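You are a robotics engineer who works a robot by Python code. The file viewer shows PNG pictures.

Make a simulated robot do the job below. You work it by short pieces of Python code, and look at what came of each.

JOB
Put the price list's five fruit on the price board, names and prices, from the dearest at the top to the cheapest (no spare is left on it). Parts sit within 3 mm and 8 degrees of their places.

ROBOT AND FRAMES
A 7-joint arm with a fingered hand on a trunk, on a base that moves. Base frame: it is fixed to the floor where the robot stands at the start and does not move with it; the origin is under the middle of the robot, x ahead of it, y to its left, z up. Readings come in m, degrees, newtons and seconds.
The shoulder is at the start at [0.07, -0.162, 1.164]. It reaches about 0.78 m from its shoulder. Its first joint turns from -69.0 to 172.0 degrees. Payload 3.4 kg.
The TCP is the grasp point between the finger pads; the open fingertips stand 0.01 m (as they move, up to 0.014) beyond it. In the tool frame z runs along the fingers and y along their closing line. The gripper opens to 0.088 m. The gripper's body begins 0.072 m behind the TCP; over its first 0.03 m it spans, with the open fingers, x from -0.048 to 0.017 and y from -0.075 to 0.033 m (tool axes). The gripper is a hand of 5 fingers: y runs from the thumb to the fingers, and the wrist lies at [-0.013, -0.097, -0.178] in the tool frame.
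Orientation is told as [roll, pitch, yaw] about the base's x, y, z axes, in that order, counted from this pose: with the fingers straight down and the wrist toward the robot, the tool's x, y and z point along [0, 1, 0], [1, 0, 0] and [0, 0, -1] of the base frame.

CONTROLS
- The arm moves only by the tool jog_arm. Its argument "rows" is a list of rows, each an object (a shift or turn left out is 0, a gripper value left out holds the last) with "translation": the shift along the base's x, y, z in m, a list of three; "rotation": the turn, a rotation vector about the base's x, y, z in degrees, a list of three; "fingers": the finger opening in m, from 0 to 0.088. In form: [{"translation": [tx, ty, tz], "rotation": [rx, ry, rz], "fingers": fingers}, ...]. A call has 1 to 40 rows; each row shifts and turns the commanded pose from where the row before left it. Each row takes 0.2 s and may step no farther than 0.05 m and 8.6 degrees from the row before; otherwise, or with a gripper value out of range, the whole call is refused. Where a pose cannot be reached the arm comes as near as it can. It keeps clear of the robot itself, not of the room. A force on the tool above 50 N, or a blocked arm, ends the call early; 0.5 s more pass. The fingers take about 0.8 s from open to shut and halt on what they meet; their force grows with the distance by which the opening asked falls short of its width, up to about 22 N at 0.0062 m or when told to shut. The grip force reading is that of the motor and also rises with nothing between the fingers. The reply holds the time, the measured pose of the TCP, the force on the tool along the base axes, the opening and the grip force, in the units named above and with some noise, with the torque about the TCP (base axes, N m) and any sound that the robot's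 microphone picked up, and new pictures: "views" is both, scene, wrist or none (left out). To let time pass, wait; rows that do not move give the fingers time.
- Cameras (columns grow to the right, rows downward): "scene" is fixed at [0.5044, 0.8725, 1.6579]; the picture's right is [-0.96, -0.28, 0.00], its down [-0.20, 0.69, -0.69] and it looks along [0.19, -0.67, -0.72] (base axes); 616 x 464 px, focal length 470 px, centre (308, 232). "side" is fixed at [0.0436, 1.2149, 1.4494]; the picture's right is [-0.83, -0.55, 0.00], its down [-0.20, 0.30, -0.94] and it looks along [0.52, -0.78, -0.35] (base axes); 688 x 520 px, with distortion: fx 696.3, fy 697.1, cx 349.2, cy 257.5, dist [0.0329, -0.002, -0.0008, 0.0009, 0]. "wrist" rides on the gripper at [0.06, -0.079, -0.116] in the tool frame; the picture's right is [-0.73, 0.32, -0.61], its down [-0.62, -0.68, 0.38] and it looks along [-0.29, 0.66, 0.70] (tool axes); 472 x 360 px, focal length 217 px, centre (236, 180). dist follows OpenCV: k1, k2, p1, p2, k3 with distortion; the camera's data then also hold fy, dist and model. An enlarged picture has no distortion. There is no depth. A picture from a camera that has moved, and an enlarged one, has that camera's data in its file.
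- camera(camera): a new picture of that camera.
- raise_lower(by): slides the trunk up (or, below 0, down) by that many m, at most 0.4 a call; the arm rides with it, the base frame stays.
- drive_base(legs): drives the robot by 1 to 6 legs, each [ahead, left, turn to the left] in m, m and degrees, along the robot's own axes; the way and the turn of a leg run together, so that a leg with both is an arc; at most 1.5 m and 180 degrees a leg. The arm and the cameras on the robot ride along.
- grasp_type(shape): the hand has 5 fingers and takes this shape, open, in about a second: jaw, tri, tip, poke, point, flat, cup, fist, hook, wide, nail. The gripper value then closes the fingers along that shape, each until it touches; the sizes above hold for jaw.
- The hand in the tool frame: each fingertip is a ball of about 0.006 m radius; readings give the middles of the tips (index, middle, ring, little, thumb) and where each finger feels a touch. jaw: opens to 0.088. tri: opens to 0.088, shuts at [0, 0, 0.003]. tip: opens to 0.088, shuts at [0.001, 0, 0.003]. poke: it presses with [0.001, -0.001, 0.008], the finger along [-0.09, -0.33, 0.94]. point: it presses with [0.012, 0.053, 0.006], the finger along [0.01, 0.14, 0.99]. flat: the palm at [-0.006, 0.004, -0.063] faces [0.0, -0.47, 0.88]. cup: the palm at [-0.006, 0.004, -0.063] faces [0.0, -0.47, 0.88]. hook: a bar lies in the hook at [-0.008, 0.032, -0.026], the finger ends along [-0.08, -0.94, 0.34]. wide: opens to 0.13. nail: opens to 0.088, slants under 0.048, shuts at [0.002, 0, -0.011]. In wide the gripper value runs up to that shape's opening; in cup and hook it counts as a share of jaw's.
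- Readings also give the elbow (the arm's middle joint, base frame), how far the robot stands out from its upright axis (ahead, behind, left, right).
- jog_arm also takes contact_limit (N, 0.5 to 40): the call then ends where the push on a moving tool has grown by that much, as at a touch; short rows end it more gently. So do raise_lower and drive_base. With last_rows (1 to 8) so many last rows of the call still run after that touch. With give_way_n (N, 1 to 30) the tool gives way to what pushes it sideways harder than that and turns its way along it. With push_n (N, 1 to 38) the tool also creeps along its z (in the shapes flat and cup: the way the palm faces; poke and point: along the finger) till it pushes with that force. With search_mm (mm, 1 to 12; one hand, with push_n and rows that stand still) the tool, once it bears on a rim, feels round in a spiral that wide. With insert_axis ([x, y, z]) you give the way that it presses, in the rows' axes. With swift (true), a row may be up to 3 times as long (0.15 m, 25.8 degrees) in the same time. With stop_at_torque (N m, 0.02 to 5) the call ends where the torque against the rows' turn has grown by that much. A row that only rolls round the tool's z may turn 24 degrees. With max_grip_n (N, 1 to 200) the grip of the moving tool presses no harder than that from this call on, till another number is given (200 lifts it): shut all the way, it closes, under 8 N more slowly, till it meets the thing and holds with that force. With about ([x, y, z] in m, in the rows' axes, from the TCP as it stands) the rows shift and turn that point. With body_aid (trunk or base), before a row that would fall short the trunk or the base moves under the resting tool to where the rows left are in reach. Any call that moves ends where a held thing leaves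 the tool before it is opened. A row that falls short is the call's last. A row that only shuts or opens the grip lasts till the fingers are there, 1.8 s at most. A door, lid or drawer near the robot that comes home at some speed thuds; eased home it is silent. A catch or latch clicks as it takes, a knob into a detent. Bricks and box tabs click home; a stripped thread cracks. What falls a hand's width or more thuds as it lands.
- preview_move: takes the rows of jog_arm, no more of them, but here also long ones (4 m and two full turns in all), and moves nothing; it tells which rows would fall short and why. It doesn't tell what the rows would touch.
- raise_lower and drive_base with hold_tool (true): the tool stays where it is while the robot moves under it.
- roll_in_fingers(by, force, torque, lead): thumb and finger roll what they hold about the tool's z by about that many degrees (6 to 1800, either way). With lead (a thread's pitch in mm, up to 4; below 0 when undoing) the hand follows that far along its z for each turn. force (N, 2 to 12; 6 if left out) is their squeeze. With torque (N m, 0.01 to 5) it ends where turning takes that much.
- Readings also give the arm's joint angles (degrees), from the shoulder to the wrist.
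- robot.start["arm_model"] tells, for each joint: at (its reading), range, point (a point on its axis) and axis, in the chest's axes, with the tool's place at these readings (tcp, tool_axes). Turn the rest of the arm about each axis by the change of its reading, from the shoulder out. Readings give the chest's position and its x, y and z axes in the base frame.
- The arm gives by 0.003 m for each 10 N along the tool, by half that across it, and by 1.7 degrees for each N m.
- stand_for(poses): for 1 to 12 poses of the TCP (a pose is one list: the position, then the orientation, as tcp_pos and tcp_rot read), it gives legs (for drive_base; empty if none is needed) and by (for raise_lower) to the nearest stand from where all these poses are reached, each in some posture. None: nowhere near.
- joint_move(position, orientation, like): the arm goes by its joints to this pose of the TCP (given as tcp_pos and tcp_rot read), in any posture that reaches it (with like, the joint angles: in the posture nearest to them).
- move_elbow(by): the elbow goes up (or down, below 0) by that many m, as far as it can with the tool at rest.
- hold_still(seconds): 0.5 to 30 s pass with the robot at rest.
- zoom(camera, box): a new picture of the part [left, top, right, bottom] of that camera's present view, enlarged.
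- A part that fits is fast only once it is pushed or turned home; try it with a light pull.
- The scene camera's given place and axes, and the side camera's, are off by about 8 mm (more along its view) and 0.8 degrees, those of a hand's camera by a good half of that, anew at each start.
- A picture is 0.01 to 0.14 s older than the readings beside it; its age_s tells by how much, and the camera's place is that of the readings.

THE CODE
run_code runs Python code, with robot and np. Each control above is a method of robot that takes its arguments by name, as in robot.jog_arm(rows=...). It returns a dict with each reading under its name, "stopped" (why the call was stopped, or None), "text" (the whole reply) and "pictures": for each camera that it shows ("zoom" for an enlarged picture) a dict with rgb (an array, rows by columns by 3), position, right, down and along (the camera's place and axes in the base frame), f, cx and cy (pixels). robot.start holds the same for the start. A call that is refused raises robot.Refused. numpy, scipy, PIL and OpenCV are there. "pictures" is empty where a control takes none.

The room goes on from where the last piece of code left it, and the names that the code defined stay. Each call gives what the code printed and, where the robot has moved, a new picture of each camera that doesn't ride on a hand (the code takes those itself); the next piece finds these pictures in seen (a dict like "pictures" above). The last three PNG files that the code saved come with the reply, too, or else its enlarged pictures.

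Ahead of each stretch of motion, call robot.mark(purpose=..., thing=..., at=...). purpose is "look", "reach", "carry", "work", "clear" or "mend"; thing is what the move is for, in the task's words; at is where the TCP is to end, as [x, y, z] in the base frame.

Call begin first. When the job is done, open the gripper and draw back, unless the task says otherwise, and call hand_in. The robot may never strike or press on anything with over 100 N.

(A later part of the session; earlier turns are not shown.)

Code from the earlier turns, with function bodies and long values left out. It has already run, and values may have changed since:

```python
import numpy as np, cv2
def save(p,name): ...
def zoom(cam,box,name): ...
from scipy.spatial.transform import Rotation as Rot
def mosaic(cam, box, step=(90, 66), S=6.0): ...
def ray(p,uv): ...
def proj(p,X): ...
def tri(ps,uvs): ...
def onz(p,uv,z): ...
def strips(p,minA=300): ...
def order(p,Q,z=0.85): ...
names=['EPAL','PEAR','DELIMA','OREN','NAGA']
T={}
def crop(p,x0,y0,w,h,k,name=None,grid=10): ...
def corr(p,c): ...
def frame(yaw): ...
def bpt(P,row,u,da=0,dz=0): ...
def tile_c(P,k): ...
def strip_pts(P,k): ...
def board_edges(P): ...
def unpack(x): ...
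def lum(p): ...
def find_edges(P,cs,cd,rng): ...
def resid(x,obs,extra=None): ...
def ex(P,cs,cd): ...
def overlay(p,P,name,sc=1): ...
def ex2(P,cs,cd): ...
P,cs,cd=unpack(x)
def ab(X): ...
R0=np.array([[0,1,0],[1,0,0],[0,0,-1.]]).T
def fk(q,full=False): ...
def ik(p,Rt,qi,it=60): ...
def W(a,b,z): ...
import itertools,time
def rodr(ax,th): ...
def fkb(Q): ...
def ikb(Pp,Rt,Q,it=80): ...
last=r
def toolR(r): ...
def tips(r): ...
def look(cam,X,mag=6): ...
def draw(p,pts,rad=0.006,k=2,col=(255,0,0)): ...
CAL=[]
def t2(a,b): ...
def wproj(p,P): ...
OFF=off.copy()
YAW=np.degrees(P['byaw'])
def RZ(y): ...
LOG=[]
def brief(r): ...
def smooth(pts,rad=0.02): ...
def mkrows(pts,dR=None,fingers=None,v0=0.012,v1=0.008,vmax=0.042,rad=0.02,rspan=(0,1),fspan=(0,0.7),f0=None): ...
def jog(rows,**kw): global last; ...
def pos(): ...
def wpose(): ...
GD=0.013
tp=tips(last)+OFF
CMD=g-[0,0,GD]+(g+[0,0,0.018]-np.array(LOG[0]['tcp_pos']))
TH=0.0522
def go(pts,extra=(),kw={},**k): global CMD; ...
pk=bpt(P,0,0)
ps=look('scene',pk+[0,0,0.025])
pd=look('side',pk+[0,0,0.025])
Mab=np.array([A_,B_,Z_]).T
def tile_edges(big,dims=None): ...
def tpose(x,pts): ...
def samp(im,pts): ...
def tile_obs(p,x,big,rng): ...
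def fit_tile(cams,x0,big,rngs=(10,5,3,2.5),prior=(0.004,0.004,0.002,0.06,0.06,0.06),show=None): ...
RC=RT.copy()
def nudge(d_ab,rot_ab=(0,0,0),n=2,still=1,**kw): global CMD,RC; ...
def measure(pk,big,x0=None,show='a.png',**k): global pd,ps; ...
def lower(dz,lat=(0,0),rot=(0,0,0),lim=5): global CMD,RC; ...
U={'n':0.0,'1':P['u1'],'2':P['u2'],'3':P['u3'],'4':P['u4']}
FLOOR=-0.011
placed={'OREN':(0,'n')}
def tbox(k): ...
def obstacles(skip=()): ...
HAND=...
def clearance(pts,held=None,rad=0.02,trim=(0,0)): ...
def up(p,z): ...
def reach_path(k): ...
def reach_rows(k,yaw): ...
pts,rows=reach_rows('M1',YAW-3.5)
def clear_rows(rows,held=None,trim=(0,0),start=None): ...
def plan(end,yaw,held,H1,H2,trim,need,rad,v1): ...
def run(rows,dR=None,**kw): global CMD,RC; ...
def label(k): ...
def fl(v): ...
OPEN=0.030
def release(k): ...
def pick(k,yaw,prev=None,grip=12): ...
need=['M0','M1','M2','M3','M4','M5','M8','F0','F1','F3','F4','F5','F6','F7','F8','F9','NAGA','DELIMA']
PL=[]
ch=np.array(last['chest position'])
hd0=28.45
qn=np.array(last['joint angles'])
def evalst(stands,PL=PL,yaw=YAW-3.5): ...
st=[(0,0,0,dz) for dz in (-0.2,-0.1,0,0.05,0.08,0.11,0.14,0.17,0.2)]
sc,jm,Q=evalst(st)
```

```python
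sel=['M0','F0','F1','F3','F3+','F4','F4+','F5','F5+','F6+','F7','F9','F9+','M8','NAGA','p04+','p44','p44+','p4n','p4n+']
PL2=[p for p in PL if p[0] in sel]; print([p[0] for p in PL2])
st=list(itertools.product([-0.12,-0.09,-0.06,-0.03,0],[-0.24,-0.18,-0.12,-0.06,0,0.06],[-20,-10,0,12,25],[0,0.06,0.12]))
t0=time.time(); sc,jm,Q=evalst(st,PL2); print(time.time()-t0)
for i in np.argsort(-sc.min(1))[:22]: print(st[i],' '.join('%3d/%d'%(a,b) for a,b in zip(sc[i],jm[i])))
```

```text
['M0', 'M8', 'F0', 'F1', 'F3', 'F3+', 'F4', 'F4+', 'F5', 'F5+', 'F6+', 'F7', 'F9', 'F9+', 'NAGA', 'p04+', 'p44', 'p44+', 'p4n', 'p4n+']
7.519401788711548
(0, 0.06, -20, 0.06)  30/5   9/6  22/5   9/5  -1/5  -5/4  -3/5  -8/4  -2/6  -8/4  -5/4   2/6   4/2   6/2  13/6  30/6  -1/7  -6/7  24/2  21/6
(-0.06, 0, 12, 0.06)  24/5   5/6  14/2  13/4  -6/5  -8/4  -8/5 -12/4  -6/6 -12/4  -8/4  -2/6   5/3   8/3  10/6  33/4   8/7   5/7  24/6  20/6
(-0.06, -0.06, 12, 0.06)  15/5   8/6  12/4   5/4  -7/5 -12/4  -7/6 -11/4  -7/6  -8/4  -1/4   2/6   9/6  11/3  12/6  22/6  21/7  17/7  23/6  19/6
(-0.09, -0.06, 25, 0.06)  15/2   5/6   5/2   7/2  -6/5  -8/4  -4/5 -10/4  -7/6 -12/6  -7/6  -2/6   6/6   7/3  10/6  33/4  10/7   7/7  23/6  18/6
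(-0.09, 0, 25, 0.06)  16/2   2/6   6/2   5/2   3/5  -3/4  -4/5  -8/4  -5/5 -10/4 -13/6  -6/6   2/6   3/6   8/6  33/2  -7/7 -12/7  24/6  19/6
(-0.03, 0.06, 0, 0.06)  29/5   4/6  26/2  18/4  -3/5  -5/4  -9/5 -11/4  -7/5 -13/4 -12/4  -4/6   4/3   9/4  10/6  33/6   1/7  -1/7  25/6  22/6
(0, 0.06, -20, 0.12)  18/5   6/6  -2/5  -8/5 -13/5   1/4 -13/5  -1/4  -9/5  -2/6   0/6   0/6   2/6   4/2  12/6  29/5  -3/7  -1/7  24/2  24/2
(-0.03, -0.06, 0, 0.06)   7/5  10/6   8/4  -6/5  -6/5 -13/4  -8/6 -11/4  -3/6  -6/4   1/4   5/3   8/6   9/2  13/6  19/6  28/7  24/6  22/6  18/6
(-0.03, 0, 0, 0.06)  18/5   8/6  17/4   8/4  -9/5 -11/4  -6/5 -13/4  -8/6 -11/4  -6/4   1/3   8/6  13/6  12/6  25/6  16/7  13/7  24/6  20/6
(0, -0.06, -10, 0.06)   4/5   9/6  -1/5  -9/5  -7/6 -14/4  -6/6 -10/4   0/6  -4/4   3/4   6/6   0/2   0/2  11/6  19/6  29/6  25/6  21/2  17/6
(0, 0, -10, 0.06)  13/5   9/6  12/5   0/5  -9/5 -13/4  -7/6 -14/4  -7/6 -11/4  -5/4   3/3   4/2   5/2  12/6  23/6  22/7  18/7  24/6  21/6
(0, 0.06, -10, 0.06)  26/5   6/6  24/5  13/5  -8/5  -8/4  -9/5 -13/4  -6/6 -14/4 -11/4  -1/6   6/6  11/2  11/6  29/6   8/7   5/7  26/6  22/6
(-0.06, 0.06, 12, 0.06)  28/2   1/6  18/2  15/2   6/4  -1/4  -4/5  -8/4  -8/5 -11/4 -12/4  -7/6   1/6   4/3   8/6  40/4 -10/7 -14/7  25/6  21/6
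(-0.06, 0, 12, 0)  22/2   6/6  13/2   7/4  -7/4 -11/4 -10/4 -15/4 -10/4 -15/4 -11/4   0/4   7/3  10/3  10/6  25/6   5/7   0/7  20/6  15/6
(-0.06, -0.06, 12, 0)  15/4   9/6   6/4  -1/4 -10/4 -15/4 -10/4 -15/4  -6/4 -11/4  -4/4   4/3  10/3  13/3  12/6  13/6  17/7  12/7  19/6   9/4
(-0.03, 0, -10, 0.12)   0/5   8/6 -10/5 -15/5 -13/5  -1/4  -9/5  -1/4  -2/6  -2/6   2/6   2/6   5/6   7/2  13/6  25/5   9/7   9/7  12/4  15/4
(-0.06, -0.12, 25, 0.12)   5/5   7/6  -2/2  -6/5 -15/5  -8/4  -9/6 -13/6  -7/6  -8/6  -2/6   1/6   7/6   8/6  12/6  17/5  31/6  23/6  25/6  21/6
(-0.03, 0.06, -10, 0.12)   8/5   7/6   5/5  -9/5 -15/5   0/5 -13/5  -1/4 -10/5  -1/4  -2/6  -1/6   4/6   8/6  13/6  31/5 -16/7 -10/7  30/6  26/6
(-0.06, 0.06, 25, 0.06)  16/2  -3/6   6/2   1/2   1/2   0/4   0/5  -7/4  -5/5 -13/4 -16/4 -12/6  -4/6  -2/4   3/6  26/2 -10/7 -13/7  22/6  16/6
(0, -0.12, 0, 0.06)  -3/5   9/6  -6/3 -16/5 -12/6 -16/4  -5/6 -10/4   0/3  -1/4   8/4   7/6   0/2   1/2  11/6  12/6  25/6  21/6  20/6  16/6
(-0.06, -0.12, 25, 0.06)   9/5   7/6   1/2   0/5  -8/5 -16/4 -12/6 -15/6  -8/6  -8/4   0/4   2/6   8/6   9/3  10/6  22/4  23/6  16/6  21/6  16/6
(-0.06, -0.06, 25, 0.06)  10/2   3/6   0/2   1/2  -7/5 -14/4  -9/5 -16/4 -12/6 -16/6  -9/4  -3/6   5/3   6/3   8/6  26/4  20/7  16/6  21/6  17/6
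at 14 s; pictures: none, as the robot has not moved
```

```python
def mkPL(tiles,pockets):
    L=[]
    for k in tiles:
        for h in (0,0.075): L.append((k+('+' if h else ''),tile_c(P,k)-OFF-[0,0,GD-h]))
    for r_,u in pockets:
        for h in (0,0.06): L.append(('p%d%s'%(r_,u)+('+' if h else ''),bpt(P,r_,U[u],0,0.03+h)-OFF))
    return L
def search(L,st,n=6):
    sc,jm,Q=evalst(st,L)
    for i in np.argsort(-sc.min(1))[:n]:
        j=np.argsort(sc[i])[:5]; print(st[i],' '.join('%s:%d/%d'%(L[a][0],sc[i,a],jm[i,a]) for a in j))
st=list(itertools.product([-0.19,-0.16,-0.13,-0.10],[-0.12,-0.06,0,0.06],[-15,0,12],[0,0.05,0.1]))
print('A rows0-2'); search(mkPL(['M2','F4','F5','F7','F0','NAGA'],[(0,'4'),(2,'4'),(2,'n')]),st)
print('A rows0-3'); search(mkPL(['M2','F4','F5','F7','F0','NAGA'],[(0,'4'),(3,'4'),(3,'n')]),st)
st=list(itertools.product([-0.09,-0.06,-0.03,0],[-0.18,-0.12,-0.06,0,0.06],[-15,0,12],[0,0.05,0.1]))
print('B row4'); search(mkPL(['F6','F8','F9','M8','DELIMA'],[(4,'4'),(4,'n')]),st)
print('B row3-4'); search(mkPL(['F6','F8','F9','M8','DELIMA','M0','F1','F0'],[(3,'4'),(4,'4'),(4,'n')]),st)
```

```text
A rows0-2
(-0.1, 0, -15, 0.05) F4+:8/4 F5:9/6 F4:10/6 F5+:11/4 F7:11/6
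(-0.1, 0, -15, 0) F4+:7/4 F5+:9/4 F4:10/4 F5:10/6 F7:14/6
(-0.13, -0.06, 0, 0) F4:6/6 F4+:6/4 F5:7/6 F5+:9/6 M2+:11/6
(-0.13, -0.06, 0, 0.05) F4+:6/6 F5:7/6 F4:7/6 F5+:8/6 F7:10/6
(-0.13, 0, 0, 0.05) F5+:6/6 F4+:6/4 F5:7/6 F7:8/6 F4:9/5
(-0.13, 0, 0, 0) F4+:4/6 F5+:6/4 F5:6/6 F4:8/6 F7:9/6
A rows0-3
(-0.1, 0, 0, 0.05) F4+:0/4 F5+:1/4 F5:3/6 p34+:5/7 F4:5/5
(-0.1, 0, 0, 0) F4+:-1/4 F5+:0/4 p34+:0/7 F4:2/4 F5:2/6
(-0.1, -0.12, 12, 0.05) F4:-1/6 F4+:-1/6 F5:1/6 F0+:2/4 F5+:3/6
(-0.1, 0, 0, 0.1) F4:-2/5 F5:2/5 F5+:2/6 F4+:4/4 M2:5/5
(-0.1, -0.06, 12, 0.1) F4:-2/5 F5+:-2/6 F4+:-1/6 M2:-1/5 F5:0/6
(-0.1, -0.06, 12, 0.05) F4+:-4/6 F5:-1/6 F5+:-1/6 F4:0/6 F7:4/6
B row4
(0, -0.18, 12, 0) F9:4/2 F9+:5/2 DELIMA:5/6 DELIMA+:7/6 F8:9/2
(0, -0.18, 12, 0.05) F9:3/2 DELIMA:4/6 F9+:4/2 F6:6/3 DELIMA+:6/6
(0, -0.18, 12, 0.1) F6:3/3 DELIMA:3/6 F9+:4/2 F9:4/2 DELIMA+:4/6
(-0.03, -0.12, 12, 0.05) F6:1/3 F6+:3/4 DELIMA+:3/6 DELIMA:3/6 F8:9/6
(-0.03, -0.12, 12, 0) F6+:1/4 DELIMA:3/6 F6:4/3 DELIMA+:4/6 F9:11/6
(-0.03, -0.06, 0, 0.05) F6+:0/4 F6:1/3 DELIMA:8/6 DELIMA+:8/6 F9:8/6
B row3-4
(-0.06, 0, 0, 0.1) F1:-2/5 F6:-1/6 F6+:0/6 p44+:0/7 p44:0/7
(0, 0, -15, 0.05) F6+:-2/4 F1+:-1/4 F9:1/2 F1:1/5 F6:1/6
(-0.06, -0.06, 12, 0.1) F6:-3/6 F1:0/3 F6+:0/6 F1+:0/4 F8:5/6
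(-0.06, -0.06, 12, 0.05) F1+:-3/4 F6+:-2/4 F6:-2/6 F1:3/4 DELIMA+:4/6
(0, 0, -15, 0) F6+:-4/4 F1+:-3/4 F6:-1/4 F1:0/4 F9:2/2
(-0.03, -0.06, 12, 0.1) F6:-5/6 F1+:-3/4 F6+:-2/3 F1:0/3 DELIMA+:2/6
at 14 s; pictures: none, as the robot has not moved
```

```python
st=list(itertools.product([-0.16,-0.14,-0.12,-0.10],[-0.06,-0.03,0,0.03],[-22,-15,-8,0],[0,0.04]))
LA=mkPL(['M2','M3','F4','F5','F6','F7','M1','NAGA'],[(0,'4'),(2,'4'),(2,'n')])
print('A'); search(LA,st,10)
st=list(itertools.product([-0.07,-0.055,-0.04,-0.025],[-0.02,0,0.02,0.04],[-15,-8,0,8],[0,0.04,0.08]))
LB=mkPL(['F8','F9','M8','DELIMA','M0','F1','F0','EPAL'],[(3,'4'),(4,'4'),(4,'n')])
print('B'); search(LB,st,10)
```

```text
A
(-0.1, -0.03, -15, 0.04) F4+:9/4 p2n:9/4 F4:9/6 F5:9/6 F6:11/6
(-0.12, -0.03, -8, 0.04) F5:8/6 F4+:9/4 F4:9/6 F6:10/6 F5+:10/6
(-0.12, 0, -8, 0.04) F4+:8/4 F5:8/6 F6:9/6 F5+:10/6 F4:10/6
(-0.1, 0, -15, 0.04) F4+:8/4 F5:9/6 F6:10/6 F5+:10/4 F4:10/6
(-0.1, 0.03, -15, 0.04) F4+:8/4 F5+:9/4 F5:9/6 F6:9/6 p24+:10/7
(-0.12, -0.03, -8, 0) F4+:8/4 F4:9/6 F5:9/6 F5+:11/4 F6:11/6
(-0.14, 0, 0, 0.04) F5+:7/6 F4+:7/6 F6:8/6 F5:8/6 F6+:8/6
(-0.14, -0.03, 0, 0.04) F4+:7/6 F5:7/6 F5+:8/6 F6:8/6 F4:9/6
(-0.12, 0, -8, 0) F4+:7/4 F5+:9/4 F5:9/6 F4:10/6 F6:10/6
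(-0.12, 0.03, -8, 0.04) p24+:7/7 p24:7/7 F4+:8/4 F6:8/6 F5+:9/4
B
(-0.07, -0.02, 8, 0.08) F8:5/6 p44+:5/7 F1+:5/4 F1:6/3 F8+:7/3
(-0.055, 0, 8, 0.04) F1+:3/4 F8:4/3 p44+:4/7 DELIMA+:5/6 M8:6/6
(-0.04, 0.02, 0, 0.08) F8:3/3 p44+:6/7 M8:6/6 F9:7/6 F1:7/3
(-0.04, 0, 0, 0.08) F1:3/3 F1+:4/4 F8:5/3 F9:7/6 M8:7/6
(-0.055, -0.02, 8, 0.08) F1+:3/4 F8:4/6 F1:6/3 F8+:6/3 M8:7/6
(-0.025, 0.02, -8, 0.04) F1+:3/4 p44+:4/7 F8:8/6 p44:8/7 F9:9/6
(-0.055, 0, 8, 0.08) F8:3/6 F8+:5/3 M8:6/6 F1+:6/4 F9:6/3
(-0.04, 0.02, 0, 0.04) p44+:2/7 F1+:4/4 F8:5/3 F8+:6/4 p44:7/7
(-0.055, 0, 0, 0.08) p44+:2/7 F1:3/5 p44:5/7 F8:5/6 F1+:6/4
(-0.025, 0.02, 0, 0.08) F8:2/3 F1+:5/4 DELIMA:5/5 M8:5/6 F9:6/6
at 14 s; pictures: none, as the robot has not moved
```

```python
def base_leg(da,db,dh):
    hd=last['robot x, y, heading'][2]; d=(RZ(-hd)@W(da,db,0))[:2]; th=np.radians(dh)
    V=np.eye(2) if abs(th)<1e-6 else np.array([[np.sin(th)/th,-(1-np.cos(th))/th],[(1-np.cos(th))/th,np.sin(th)/th]])
    return fl(np.linalg.solve(V,d))+[float(dh)]
def drive(da,db,dh,**kw):
    global last,CMD,RC
    b0=last['robot x, y, heading']; last=robot.drive_base(legs=[base_leg(da,db,dh)],**kw); b1=last['robot x, y, heading']; LOG.append(last)
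    R=RZ(b1[2]-b0[2]); CMD=R@(CMD-[b0[0],b0[1],0])+[b1[0],b1[1],0]; RC=R@RC
    print(brief(last),b1,last['chest position']); print('   meas-cmd mm',(ab(pos()-CMD)*1000).round(1),np.degrees(Rot.from_matrix(toolR(last)@RC.T).as_rotvec()).round(2))
robot.mark(purpose='clear',thing='OREN name tile',at=fl(CMD+[0,0,0.048]))
run([dict(fingers=OPEN)]+mkrows([CMD,CMD+[0,0,0.048]],v0=0.012,v1=0.012))
robot.mark(purpose='reach',thing='digit tile 0',at=fl(tile_c(P,'F4')-OFF-[0,0,GD]))
drive(-0.12,-0.01,-9)
check('OREN','c.png')
tp=tips(last)+OFF
ps=look('scene',pos()+OFF); pd=look('side',pos()+OFF); CAL.append((last,ps,pd))
save(draw(ps,tp[[0,1,4]])[200:750,300:950],'a.png'); save(draw(pd,tp[[0,1,4]])[200:750,350:1000],'b.png')
```

```text
t 16.4 ab [0.7804 0.2785 0.9599] rot [0.2, 0.2, 8.0] F [0.5, 0.8, -0.7] Tq [0.05, -0.02, -0.03] w 0.0307 g 0.1 q [ 115   37 -128  120 -122   70  -68] stop None
   meas-cmd mm [-1.4 -0.4 -1.6] tips [[0.0078, 0.0206, 0.0026], [-0.007, 0.0207, 0.0035], [-0.0003, -0.0228, 0.0019]]
t 18.1 ab [0.6591 0.1876 0.9608] rot [0.1, 0.2, -1.2] F [0.1, -0.8, -0.3] Tq [0.0, -0.03, -0.04] w 0.0306 g 0.0 q [ 115   37 -128  120 -122   70  -68] stop None [0.0928, 0.2765, 19.3] [0.0962, 0.2787, 1.1661]
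   meas-cmd mm [-3.6  0.4 -0.7] [0.1 0.2 0. ]
Traceback (most recent call last):
  File "code32", line 15, in <module>
    check('OREN','c.png')
    ^^^^^
NameError: name 'check' is not defined
at 18 s; pictures: scene, side
```

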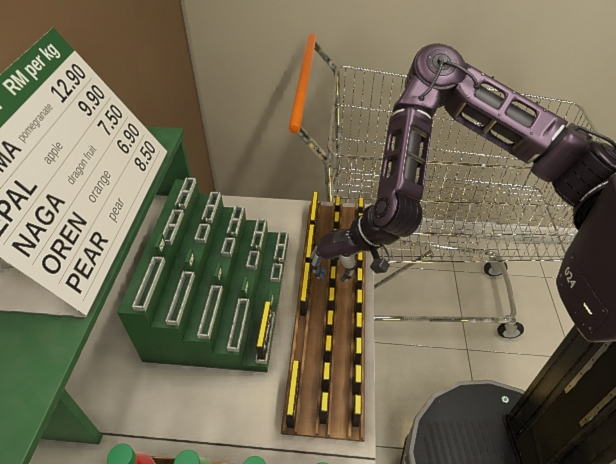

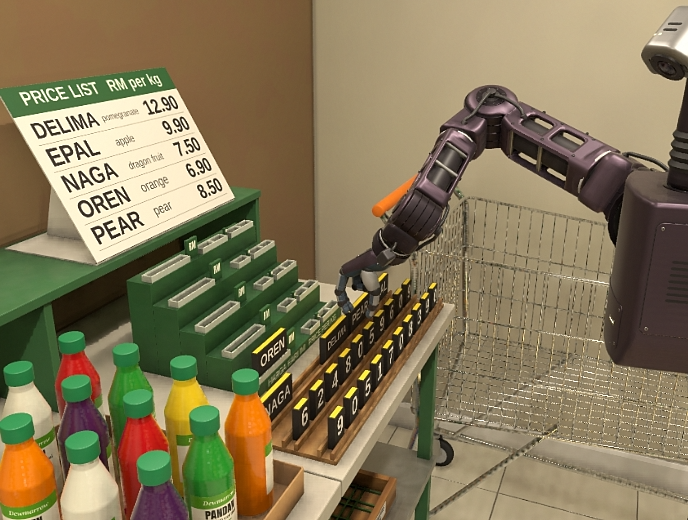

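```python
def check(k,show=None):
    lo,hi=tbox(k); c=Mab@np.r_[(lo[:2]+hi[:2])/2,lo[2]]
    print(k,end=''); return measure(c,k in names,np.r_[ab(c),0,0,0],show=show)
check('OREN','c.png')
tp=tips(last)+OFF
ps=look('scene',pos()+OFF); pd=look('side',pos()+OFF); CAL.append((last,ps,pd))
save(draw(ps,tp[[0,1,4]])[200:750,300:950],'a.png'); save(draw(pd,tp[[0,1,4]])[200:750,350:1000],'b.png')
w=wpose(); print(ab(w['position']-toolR(last)@np.array([0.06,-0.079,-0.116])),ab(CMD))
```

```text
OREN   tile-pocket mm [-0.33  0.38 -0.04] rot [ 0.05  0.36 -0.46] sd [0.09 0.09 0.06] [0.05 0.11 0.05] n 94
[0.6583 0.1858 0.9625] [0.6627 0.1872 0.9615]
at 18 s; pictures: c.png, a.png, b.png
```

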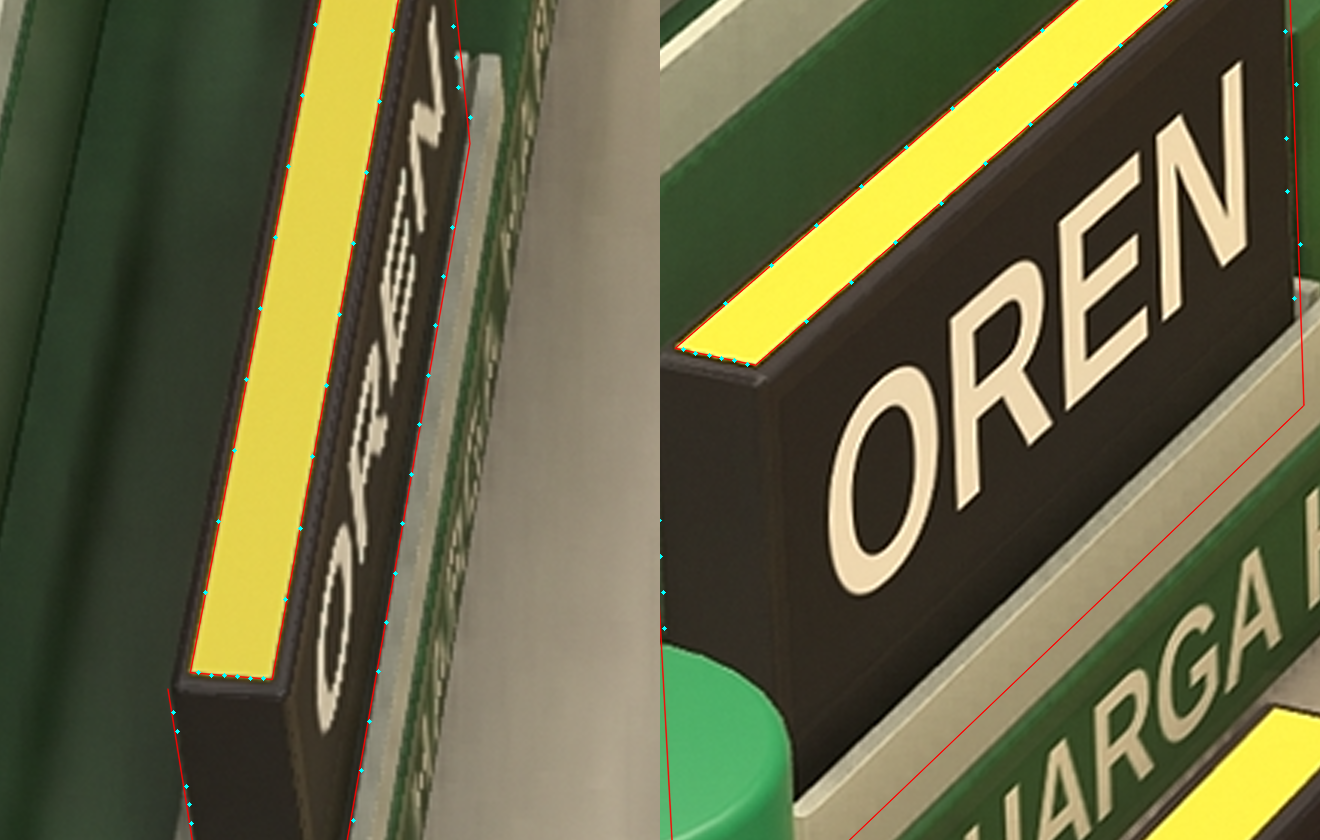

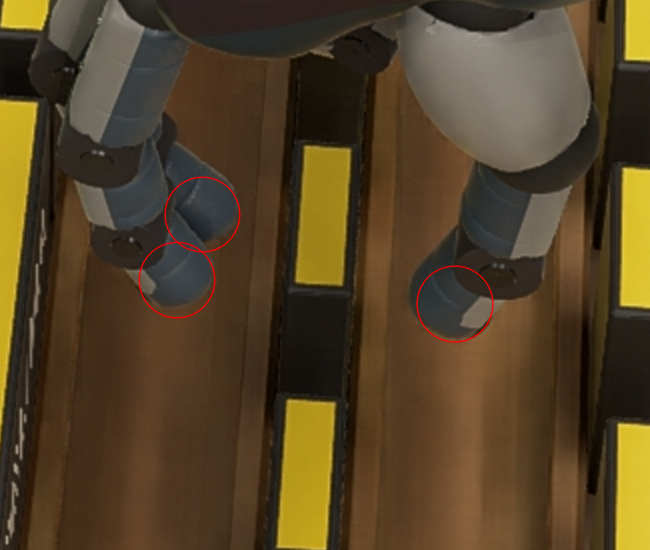

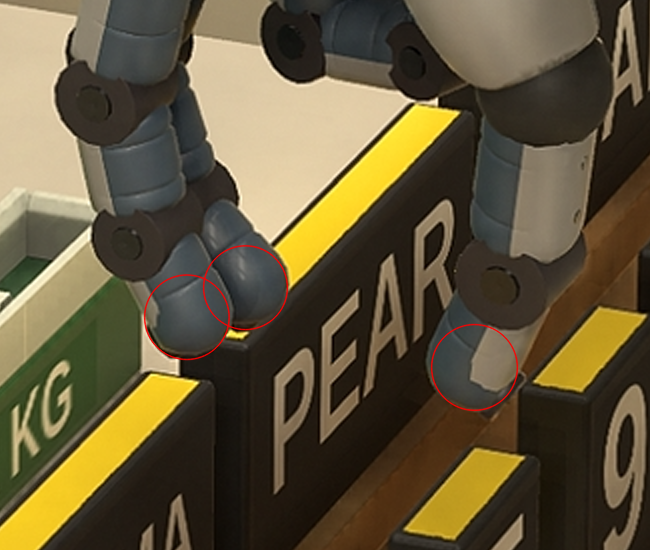

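```python
CMD=W(0.660,0.1868,0.9615)
k='M5'; g=tile_c(P,k)-OFF-[0,0,GD]; dR=RZ(YAW-3.5)@R0@RC.T
rows=mkrows([CMD,g+[0,0,0.035],g],dR,v0=0.009,v1=0.005,rad=0.02,rspan=(0,0.6)); print(len(rows),clear_rows(rows,None,(0,0.026)))
pv=robot.preview_move(rows=rows)['text']; print(pv)
assert pv.startswith('every row')
robot.mark(purpose='reach',thing=label(k),at=fl(g))
run(rows+[dict(fingers=0.0)],dR,max_grip_n=12)
xr=check(k,'a.png')
```

```text
5 [(12.0, 'hand', 'M5'), (18.1, 'hand', 'DELIMA'), (23.7, 'hand', 'F5'), (28.6, 'hand', 'M4')]
every row is in reach
fingertips at the last pose, as now bent (base frame): [[0.627, 0.327, 0.893], [0.629, 0.313, 0.892], [0.604, 0.296, 0.942], [0.605, 0.287, 0.948], [0.585, 0.314, 0.894]]
t 20.7 ab [0.6567 0.193  0.8977] rot [0.0, 0.4, 7.6] F [1.3, 0.0, 1.4] Tq [-0.01, -0.03, 0.03] w 0.0057 g 11.6 q [ 104   39 -128  119 -135   66  -71] stop None
   meas-cmd mm [-1.7  1.6  0.3] tips [[0.0084, 0.0063, 0.005], [-0.0071, 0.0065, 0.0026], [0.0001, -0.0141, 0.0025]]
M5   tile-pocket mm [ 1.08 -1.19 -0.78] rot [0.78 0.44 3.42] sd [0.29 0.7  0.49] [0.52 0.39 0.52] n 16
at 21 s; pictures: scene, side, a.png
```

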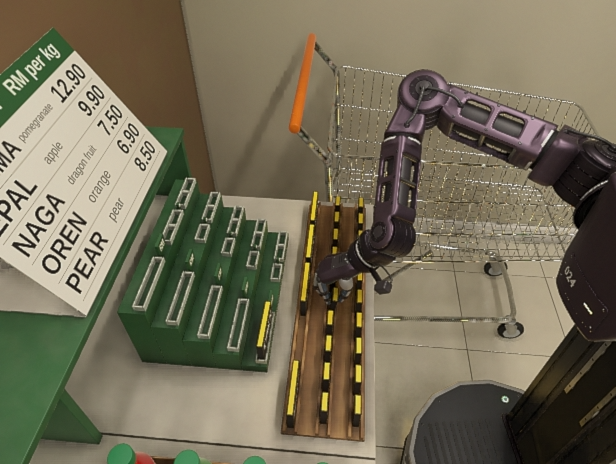

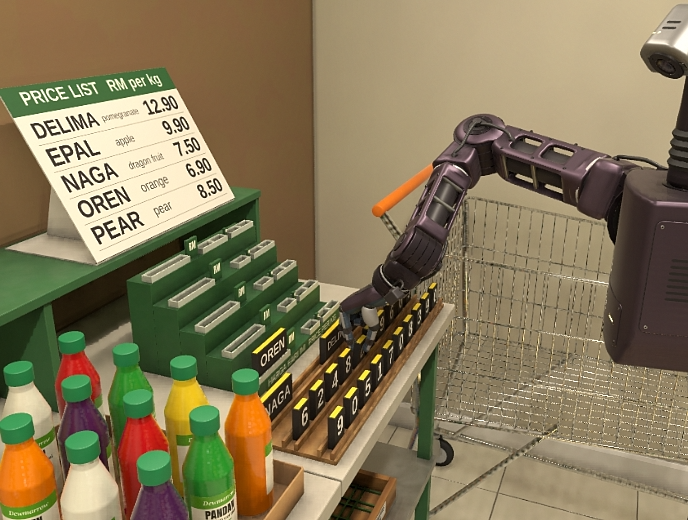

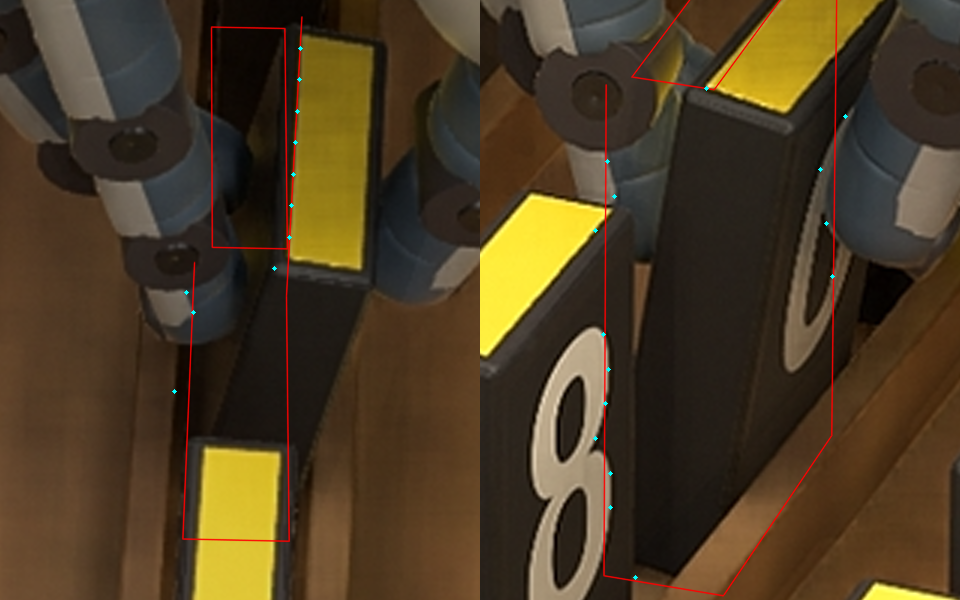

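```python
lo,hi=tbox(k); c=Mab@np.r_[(lo[:2]+hi[:2])/2,lo[2]]
xt=measure(c,False,np.r_[ab(c)+[0,0,0.0008],0,np.radians(-9),0],show='a.png'); print(last['text'])
```

```text
tile-pocket mm [ 0.37 -0.04  1.01] rot [-0.23 -8.77 -0.08] sd [0.18 0.2  0.07] [0.17 0.2  0.18] n 65
t: 20.7
tcp_pos: [0.6059, 0.3184, 0.8977]
tcp_rot: [0.0, 0.4, 7.6]
ft_force: [1.3, 0.0, 1.4]
torque: [-0.01, -0.03, 0.03]
gripper_width: 0.0057
grip_force: 11.6
shape: tri
fingertips: [[0.0084, 0.0063, 0.005], [-0.0071, 0.0065, 0.0026], [-0.021, -0.0065, -0.0465], [-0.0297, -0.0077, -0.0515], [0.0001, -0.0141, 0.0025]]
touch: [[0.0083, 0.0017, 0.0055], [-0.0063, 0.0026, 0.0039], -, -, [-0.0002, -0.0107, 0.0019]]
joint angles: [103.8, 38.7, -127.7, 118.6, -135.3, 65.5, -71.2]
elbow: [0.5092, 0.0679, 1.2084]
joints allow a turn about the tool's z of: [100.0, -50.0]
trunk travel left (down, up): [-0.651, 0.289]
robot x, y, heading: [0.0927, 0.2764, 19.3]
stands out: [0.536, 0.261, 0.261, 0.412]
chest position: [0.0968, 0.2783, 1.1675]
chest axes: [[0.9439, 0.3301, -0.001], [-0.3301, 0.9439, 0.0016], [0.0014, -0.0012, 1.0]]
at 21 s; pictures: a.png
```

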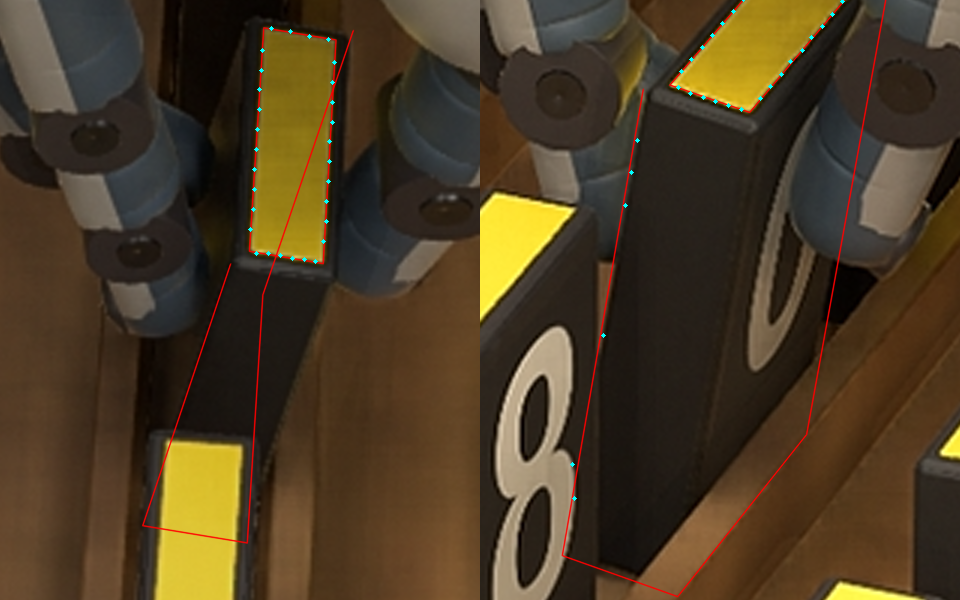

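```python
robot.mark(purpose='mend',thing='digit tile 0',at=fl(CMD+W(0.0055,0,0)))
nudge([0.0055,0,0],n=2,still=1); print(last['fingertips'],last['touch'])
xt=measure(c,False,np.r_[ab(c)+[0.0005,0,0.0004],0,np.radians(-2),0],show='a.png',rngs=(14,10,5,3,2.5))
```

```text
t 21.5 ab [0.6622 0.1923 0.8976] rot [0.1, 0.5, 7.7] F [-1.4, 0.7, 0.7] Tq [-0.02, 0.01, 0.0] w 0.0062 g 11.7 q [ 104   38 -128  117 -135   65  -72] stop None
   meas-cmd mm [-1.7733  0.8652  0.2481]
[[0.0065, 0.0065, 0.0041], [-0.0082, 0.0066, 0.0039], [-0.0215, -0.0059, -0.0531], [-0.0292, -0.0067, -0.0565], [-0.0001, -0.0129, 0.0022]] [[0.0066, 0.0028, 0.0044], [-0.0082, 0.0037, 0.0038], None, None, [-0.0002, -0.0089, 0.0019]]
   tile-pocket mm [ 0.39 -0.88  0.15] rot [ 0.07  0.06 -0.98] sd [0.31 0.18 0.06] [0.16 0.34 0.19] n 70
at 22 s; pictures: scene, side, a.png
```

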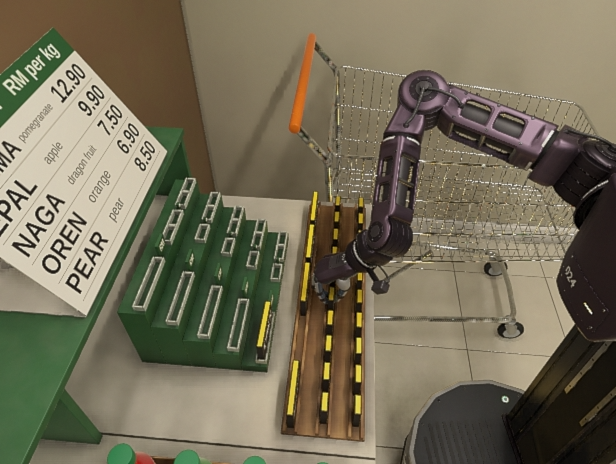

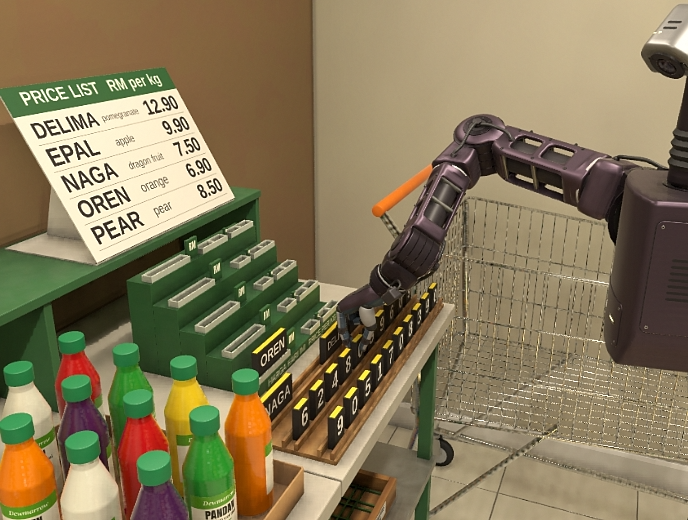

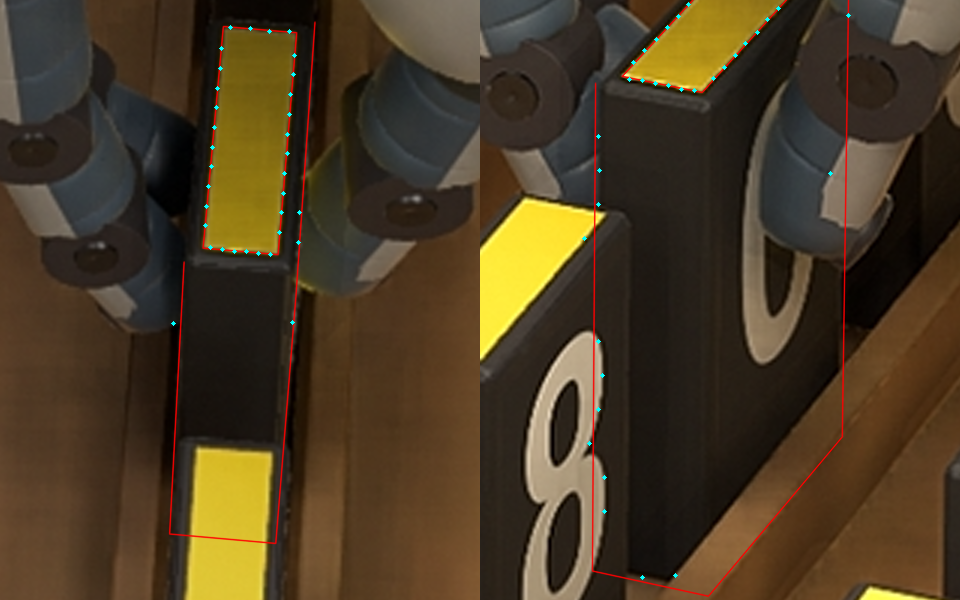

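```python
HOV=0.004
def carry(k,row,u,corr_ab=(0,0,0),yaw=None,show='a.png'):
    global pk,cur,xt
    cur=(k,row,u); pk=bpt(P,row,U[u]); lo,hi=tbox(k); c=Mab@np.r_[(lo[:2]+hi[:2])/2,lo[2]]
    end=CMD+(pk+[0,0,HOV]-c)+Mab@np.array(corr_ab,float)
    if yaw is None: yaw=Rot.from_matrix(RC@R0.T).as_euler('xyz',degrees=True)[2]
    rows,dR=plan(end,yaw,k,np.arange(0.04,0.2,0.01),np.arange(0.025,0.08,0.01),(0.0,0.02),7.5,[0.025,0.02],0.003)
    pv=robot.preview_move(rows=rows)['text']
    if not pv.startswith('every row'): print(pv); raise RuntimeError('reach')
    robot.mark(purpose='carry',thing=label(k),at=fl(end-[0,0,0.015]))
    r=run(rows+[dict(translation=[0,0,0])],dR)
    if r['stopped']: raise RuntimeError('stopped')
    xt=measure2(pk,k in names,HOV,show); return xt
def measure2(pk,big,h,show='a.png'):
    global ps,pd
    ps=look('scene',pk+[0,0,0.025]); pd=look('side',pk+[0,0,0.025]); best=None
    for da,tl in [(0,0),(0.003,0),(-0.003,0),(0.003,-5),(-0.003,5),(0.006,-9)]:
        x,sd,n,ed=fit_tile([ps,pd],np.r_[ab(pk)+[da,0,h],0,np.radians(tl),0],big,rngs=(12,8,4,2.5),prior=(0.005,0.005,0.002,0.06,0.12,0.08))
        if best is None or n>best[1]: best=(x,n)
    x,sd,n,ed=fit_tile([ps,pd],best[0],big,rngs=(3,2.5),show=show)
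    print('   tile-pocket mm',((x[:3]-ab(pk))*1000).round(2),'rot',np.degrees(x[3:]).round(2),'sd',(sd[:3]*1000).round(2),np.degrees(sd[3:]).round(2),'n',n); return x
carry('M5',0,'4',corr_ab=(-0.0004,0.0009,0))
```

```text
plan h 0.060 0.025 rows 11 [(3.5, 'hand', 'DELIMA'), (4.6, 'tile', 'DELIMA'), (4.6, 'tile', 'PEAR'), (7.1, 'tile', 'M4')]
t 24.2 ab [0.7845 0.0253 0.9263] rot [0.1, 0.2, 7.8] F [0.0, 0.7, -0.8] Tq [0.01, -0.02, -0.03] w 0.0063 g 11.6 q [ 102   54 -122   85 -113   44 -122] stop None
   meas-cmd mm [-0.   0.5 -0.1] tips [[0.0072, 0.0072, 0.0035], [-0.0069, 0.0073, 0.0035], [-0.0001, -0.0129, 0.0022]]
   tile-pocket mm [4.72 0.58 3.62] rot [ 0.49 -2.4  -2.76] sd [0.07 0.16 0.07] [0.15 0.08 0.19] n 107
at 24 s; pictures: scene, side, a.png
```

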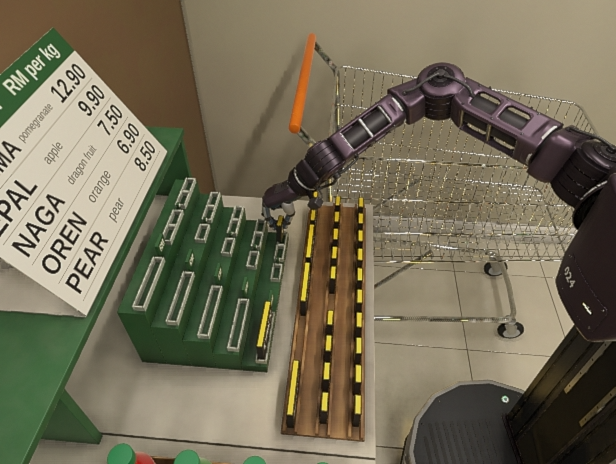

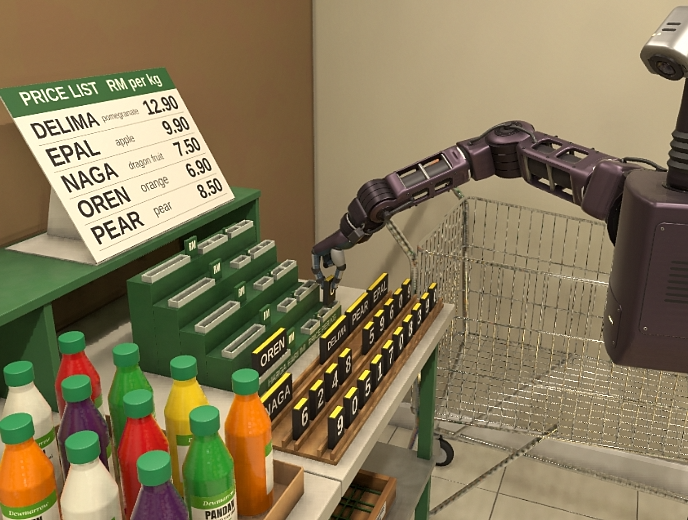

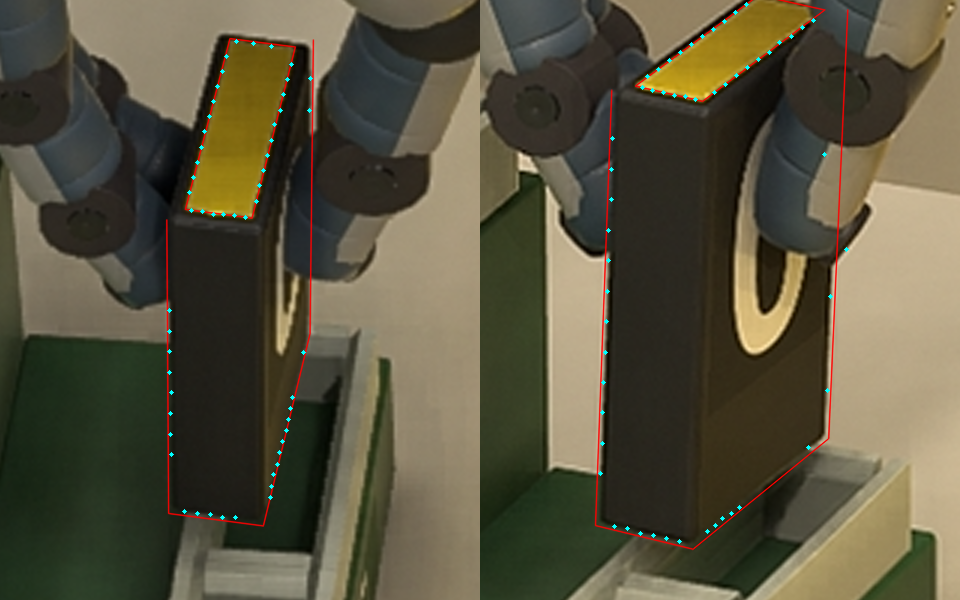

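```python
HANDO=HAND.copy()
HANDC=np.array([(0.007,0.007,0.003,.006),(-0.008,0.007,0.003,.006),(0,-0.013,0.002,.0065),(0.007,0.016,-0.007,.006),(-0.008,0.020,-0.005,.006),(0,-0.021,-0.011,.007),(0.007,0.026,-0.025,.007),(-0.008,0.034,-0.022,.007),(-0.021,0.022,-0.029,.006),(-0.021,0,-0.032,.006),(-0.032,0.015,-0.036,.006),(0,-0.031,-0.038,.011),(0.06,-0.079,-0.116,.025)])
GA=0.003
def clear_rows(rows,held=None,trim=(0,0),start=None):
    st=CMD if start is None else start; HAND=HANDC if held else HANDO
    K=st+np.vstack([np.zeros(3),np.cumsum([q.get('translation',[0,0,0]) for q in rows],axis=0)])
    tt=np.arange(0,0.2*len(rows)+0.6,0.02); C=np.array([np.interp(tt,0.2*np.arange(len(K)),K[:,j]) for j in range(3)]).T
    F=C.copy()
    for i in range(1,len(F)): F[i]=F[i-1]+(C[i]-F[i-1])*0.02/0.15
    C=np.vstack([C,F]); C=C[(np.linalg.norm(C-K[0],axis=1)>trim[0])&(np.linalg.norm(C-K[-1],axis=1)>trim[1])]
    C=ab(C+OFF); O=obstacles([held] if held else []); out=[]
    hp=C[:,None]+np.c_[HAND[:,1],HAND[:,0],-HAND[:,2]][None]
    for k,(lo,hi) in O.items():
        d=np.linalg.norm(np.maximum(0,np.maximum(lo-hp,hp-hi)),axis=2)-HAND[:,3]; out.append((round(d.min()*1000,1),'hand',k))
        if held:
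            hl=0.05 if held in names else 0.017; l2=C+[-0.006-GA,-hl,GD-TH]; h2=C+[0.006-GA,hl,GD]
            d=np.linalg.norm(np.maximum(0,np.maximum(lo-h2,l2-hi)),axis=1)
            # things right beside the goal pocket only count while the tile is not yet over it
            near=(np.linalg.norm((C-ab(K[-1]+OFF))[:,:2],axis=1)<0.002)|(np.linalg.norm((C-ab(K[0]+OFF))[:,:2],axis=1)<0.002)
            out.append((round(d[~near].min()*1000,1),'tile',k))
    return [(float(a),b,c) for a,b,c in sorted(out)[:3]]
def plan(end,yaw,held,H1,H2,trim,need,rad,v1):
    dR=RZ(yaw)@R0@RC.T; best=None
    cand=[(h1,h2) for h1 in H1 for h2 in H2]
    cand.sort(key=lambda h:h[0]+h[1]+np.linalg.norm(end+[0,0,h[1]]-CMD-[0,0,h[0]]))
    for h1,h2 in cand:
        pts=[CMD,CMD+[0,0,h1],end+[0,0,h2],end]; rows=mkrows(pts,dR,v0=0.009,v1=v1,rad=rad,rspan=(0.25,0.8)); c=clear_rows(rows,held,trim)
        if best is None or c[0][0]>best[1][0][0]+0.3: best=(rows,c,h1,h2)
        if c[0][0]>=need: break
    print('   plan h %.3f %.3f rows %d'%(best[2],best[3],len(best[0])),best[1])
    if best[1][0][0]<need-2: raise RuntimeError('clearance')
    return best[0],dR
def corr_of(xt,tilt_min=1.2):
    w=-xt[3:].copy()
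    for i in (0,1):
        if abs(np.degrees(w[i]))<(0.8 if i==0 else tilt_min): w[i]=0
    r=Rot.from_rotvec(xt[3:]).apply([GA,0,TH-GD]); d=Rot.from_rotvec(w).apply(r)-r
    d[:2]+=(ab(pk)-xt[:3])[:2]; return d,np.degrees(w)
def align(show='a.png'):
    global xt
    d,w=corr_of(xt); h=(xt[2]-pk[2]); d[2]+=min(0,0.0028-h); print('   align',d*1000,w.round(2))
    nudge(d,w); xt=measure2(pk,cur[0] in names,min(h,0.0028),show)
check('DELIMA');check('PEAR')
align()
```

```text
DELIMA   tile-pocket mm [ 1.92 -0.02  0.1 ] rot [-0.06 -2.12  0.01] sd [0.15 0.12 0.08] [0.07 0.18 0.07] n 69
PEAR   tile-pocket mm [ 2.06 -0.1  -0.  ] rot [-0.07 -2.25  0.  ] sd [0.13 0.15 0.08] [0.07 0.15 0.07] n 72
   align [-3.0555 -0.4721 -0.9113] [0.   2.4  2.76]
t 25.0 ab [0.7804 0.025  0.9227] rot [0.1, 2.6, 10.5] F [0.1, 0.5, 0.0] Tq [-0.01, 0.01, -0.02] w 0.0062 g 12.1 q [ 102   54 -122   84 -108   44 -129] stop None
   meas-cmd mm [-1.1093  0.6428 -2.8059]
   tile-pocket mm [-0.69  1.81  1.97] rot [ 0.6   0.35 -0.26] sd [0.12 0.23 0.06] [0.2  0.14 0.21] n 86
at 25 s; pictures: scene, side, a.png
```

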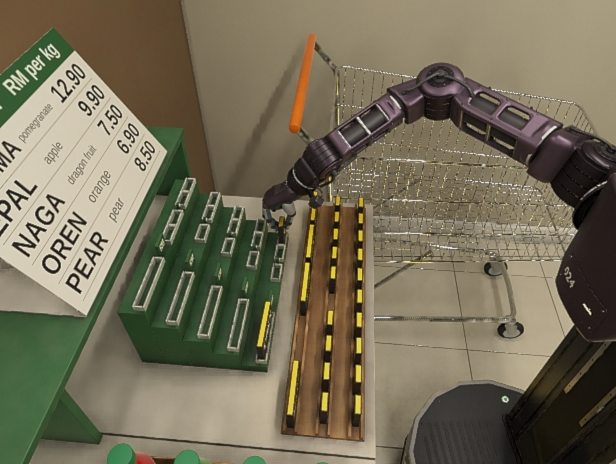

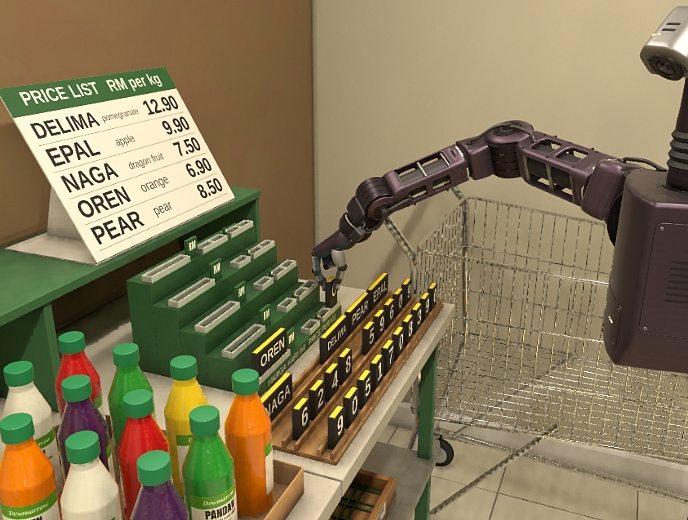

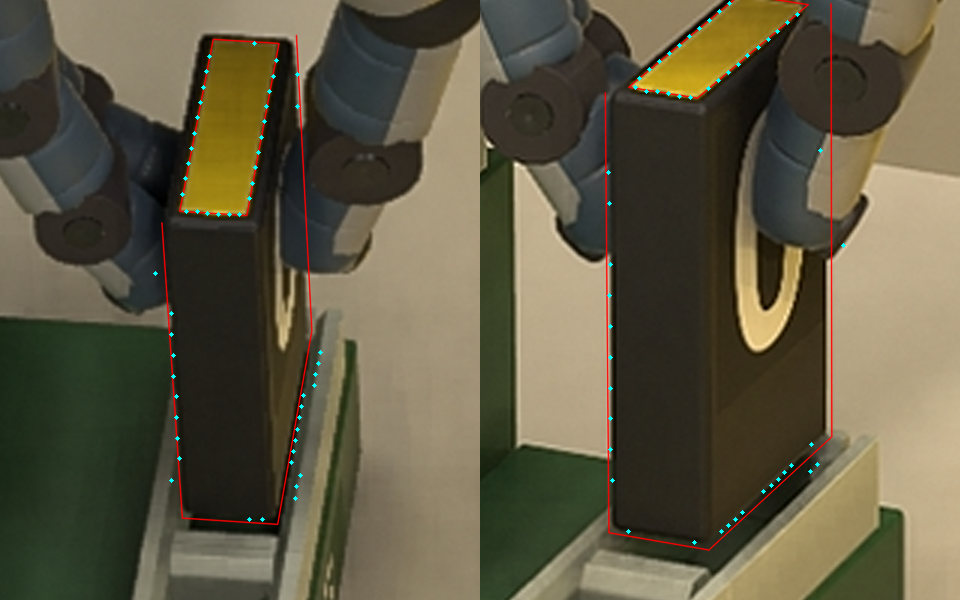

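```python
def seat(show='a.png',gain=0.85,lim=10):
    global CMD,RC,xt
    d,w=corr_of(xt,tilt_min=2.0); h=xt[2]-pk[2]; rows=[]
    if abs(w[2])<(0.4 if cur[0] in names else 1.0): w[2]=0
    tot=h-FLOOR+0.0002; big=np.linalg.norm(d[:2])>0.0012 or np.abs(w).max()>1
    n1=2 if big else 1; dz1=max(0,min(h-0.0015,0.003))
    for i in range(n1): rows.append(dict(translation=fl(Mab@np.r_[d[:2]*gain,-dz1]/n1),rotation=fl(Mab@w/n1)))
    wts=np.array([0.8,1.1,1.2,0.7]); wts/=wts.sum()
    rows+=[dict(translation=[0,0,float(-(tot-dz1)*a)]) for a in wts]
    print('   seat',(d*1000).round(2),w.round(2))
    r=run(rows,Rot.from_rotvec(np.radians(Mab@w)).as_matrix(),contact_limit=lim)
    if r['stopped']: CMD[2]=pos()[2]
    xt=depth(show); return r['stopped'] is None and xt[2]-pk[2]<FLOOR+0.0016
def depth(show='a.png'):
    global ps,pd
    ps=look('scene',pk+[0,0,0.02]); pd=look('side',pk+[0,0,0.02]); best=None
    for h in (FLOOR,-0.008,-0.004,0):
        x,sd,n,ed=fit_tile([ps,pd],np.r_[ab(pk)+[0,0,h],0,0,0],cur[0] in names,rngs=(8,4,2.5),prior=(0.0005,0.0005,0.003,0.03,0.06,0.04))
        if best is None or n>best[1]+3: best=(x,n)
    x,sd,n,ed=fit_tile([ps,pd],best[0],cur[0] in names,rngs=(2.5,),prior=(0.0005,0.0005,0.003,0.03,0.06,0.04),show=show)
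    print('   seated? mm',((x[:3]-ab(pk))*1000).round(2),'rot',np.degrees(x[3:]).round(2),'n',n); return x
print(seat())
```

```text
seat [ 0.69 -1.8   0.  ] [0. 0. 0.]
t 26.7 ab [0.7823 0.0229 0.9109] rot [0.2, 2.6, 10.5] F [0.2, -0.4, -0.7] Tq [-0.05, -0.04, 0.04] w 0.0062 g 12.1 q [ 101   53 -122   83 -109   42 -128] stop None
   meas-cmd mm [ 0.2  0.2 -1.4] tips [[0.0072, 0.0063, 0.0031], [-0.0069, 0.0073, 0.0035], [-0.0001, -0.0129, 0.0022]]
   seated? mm [ -0.42   0.28 -10.69] rot [ 1.46  0.88 -0.04] n 93
True
at 27 s; pictures: scene, side, a.png
```

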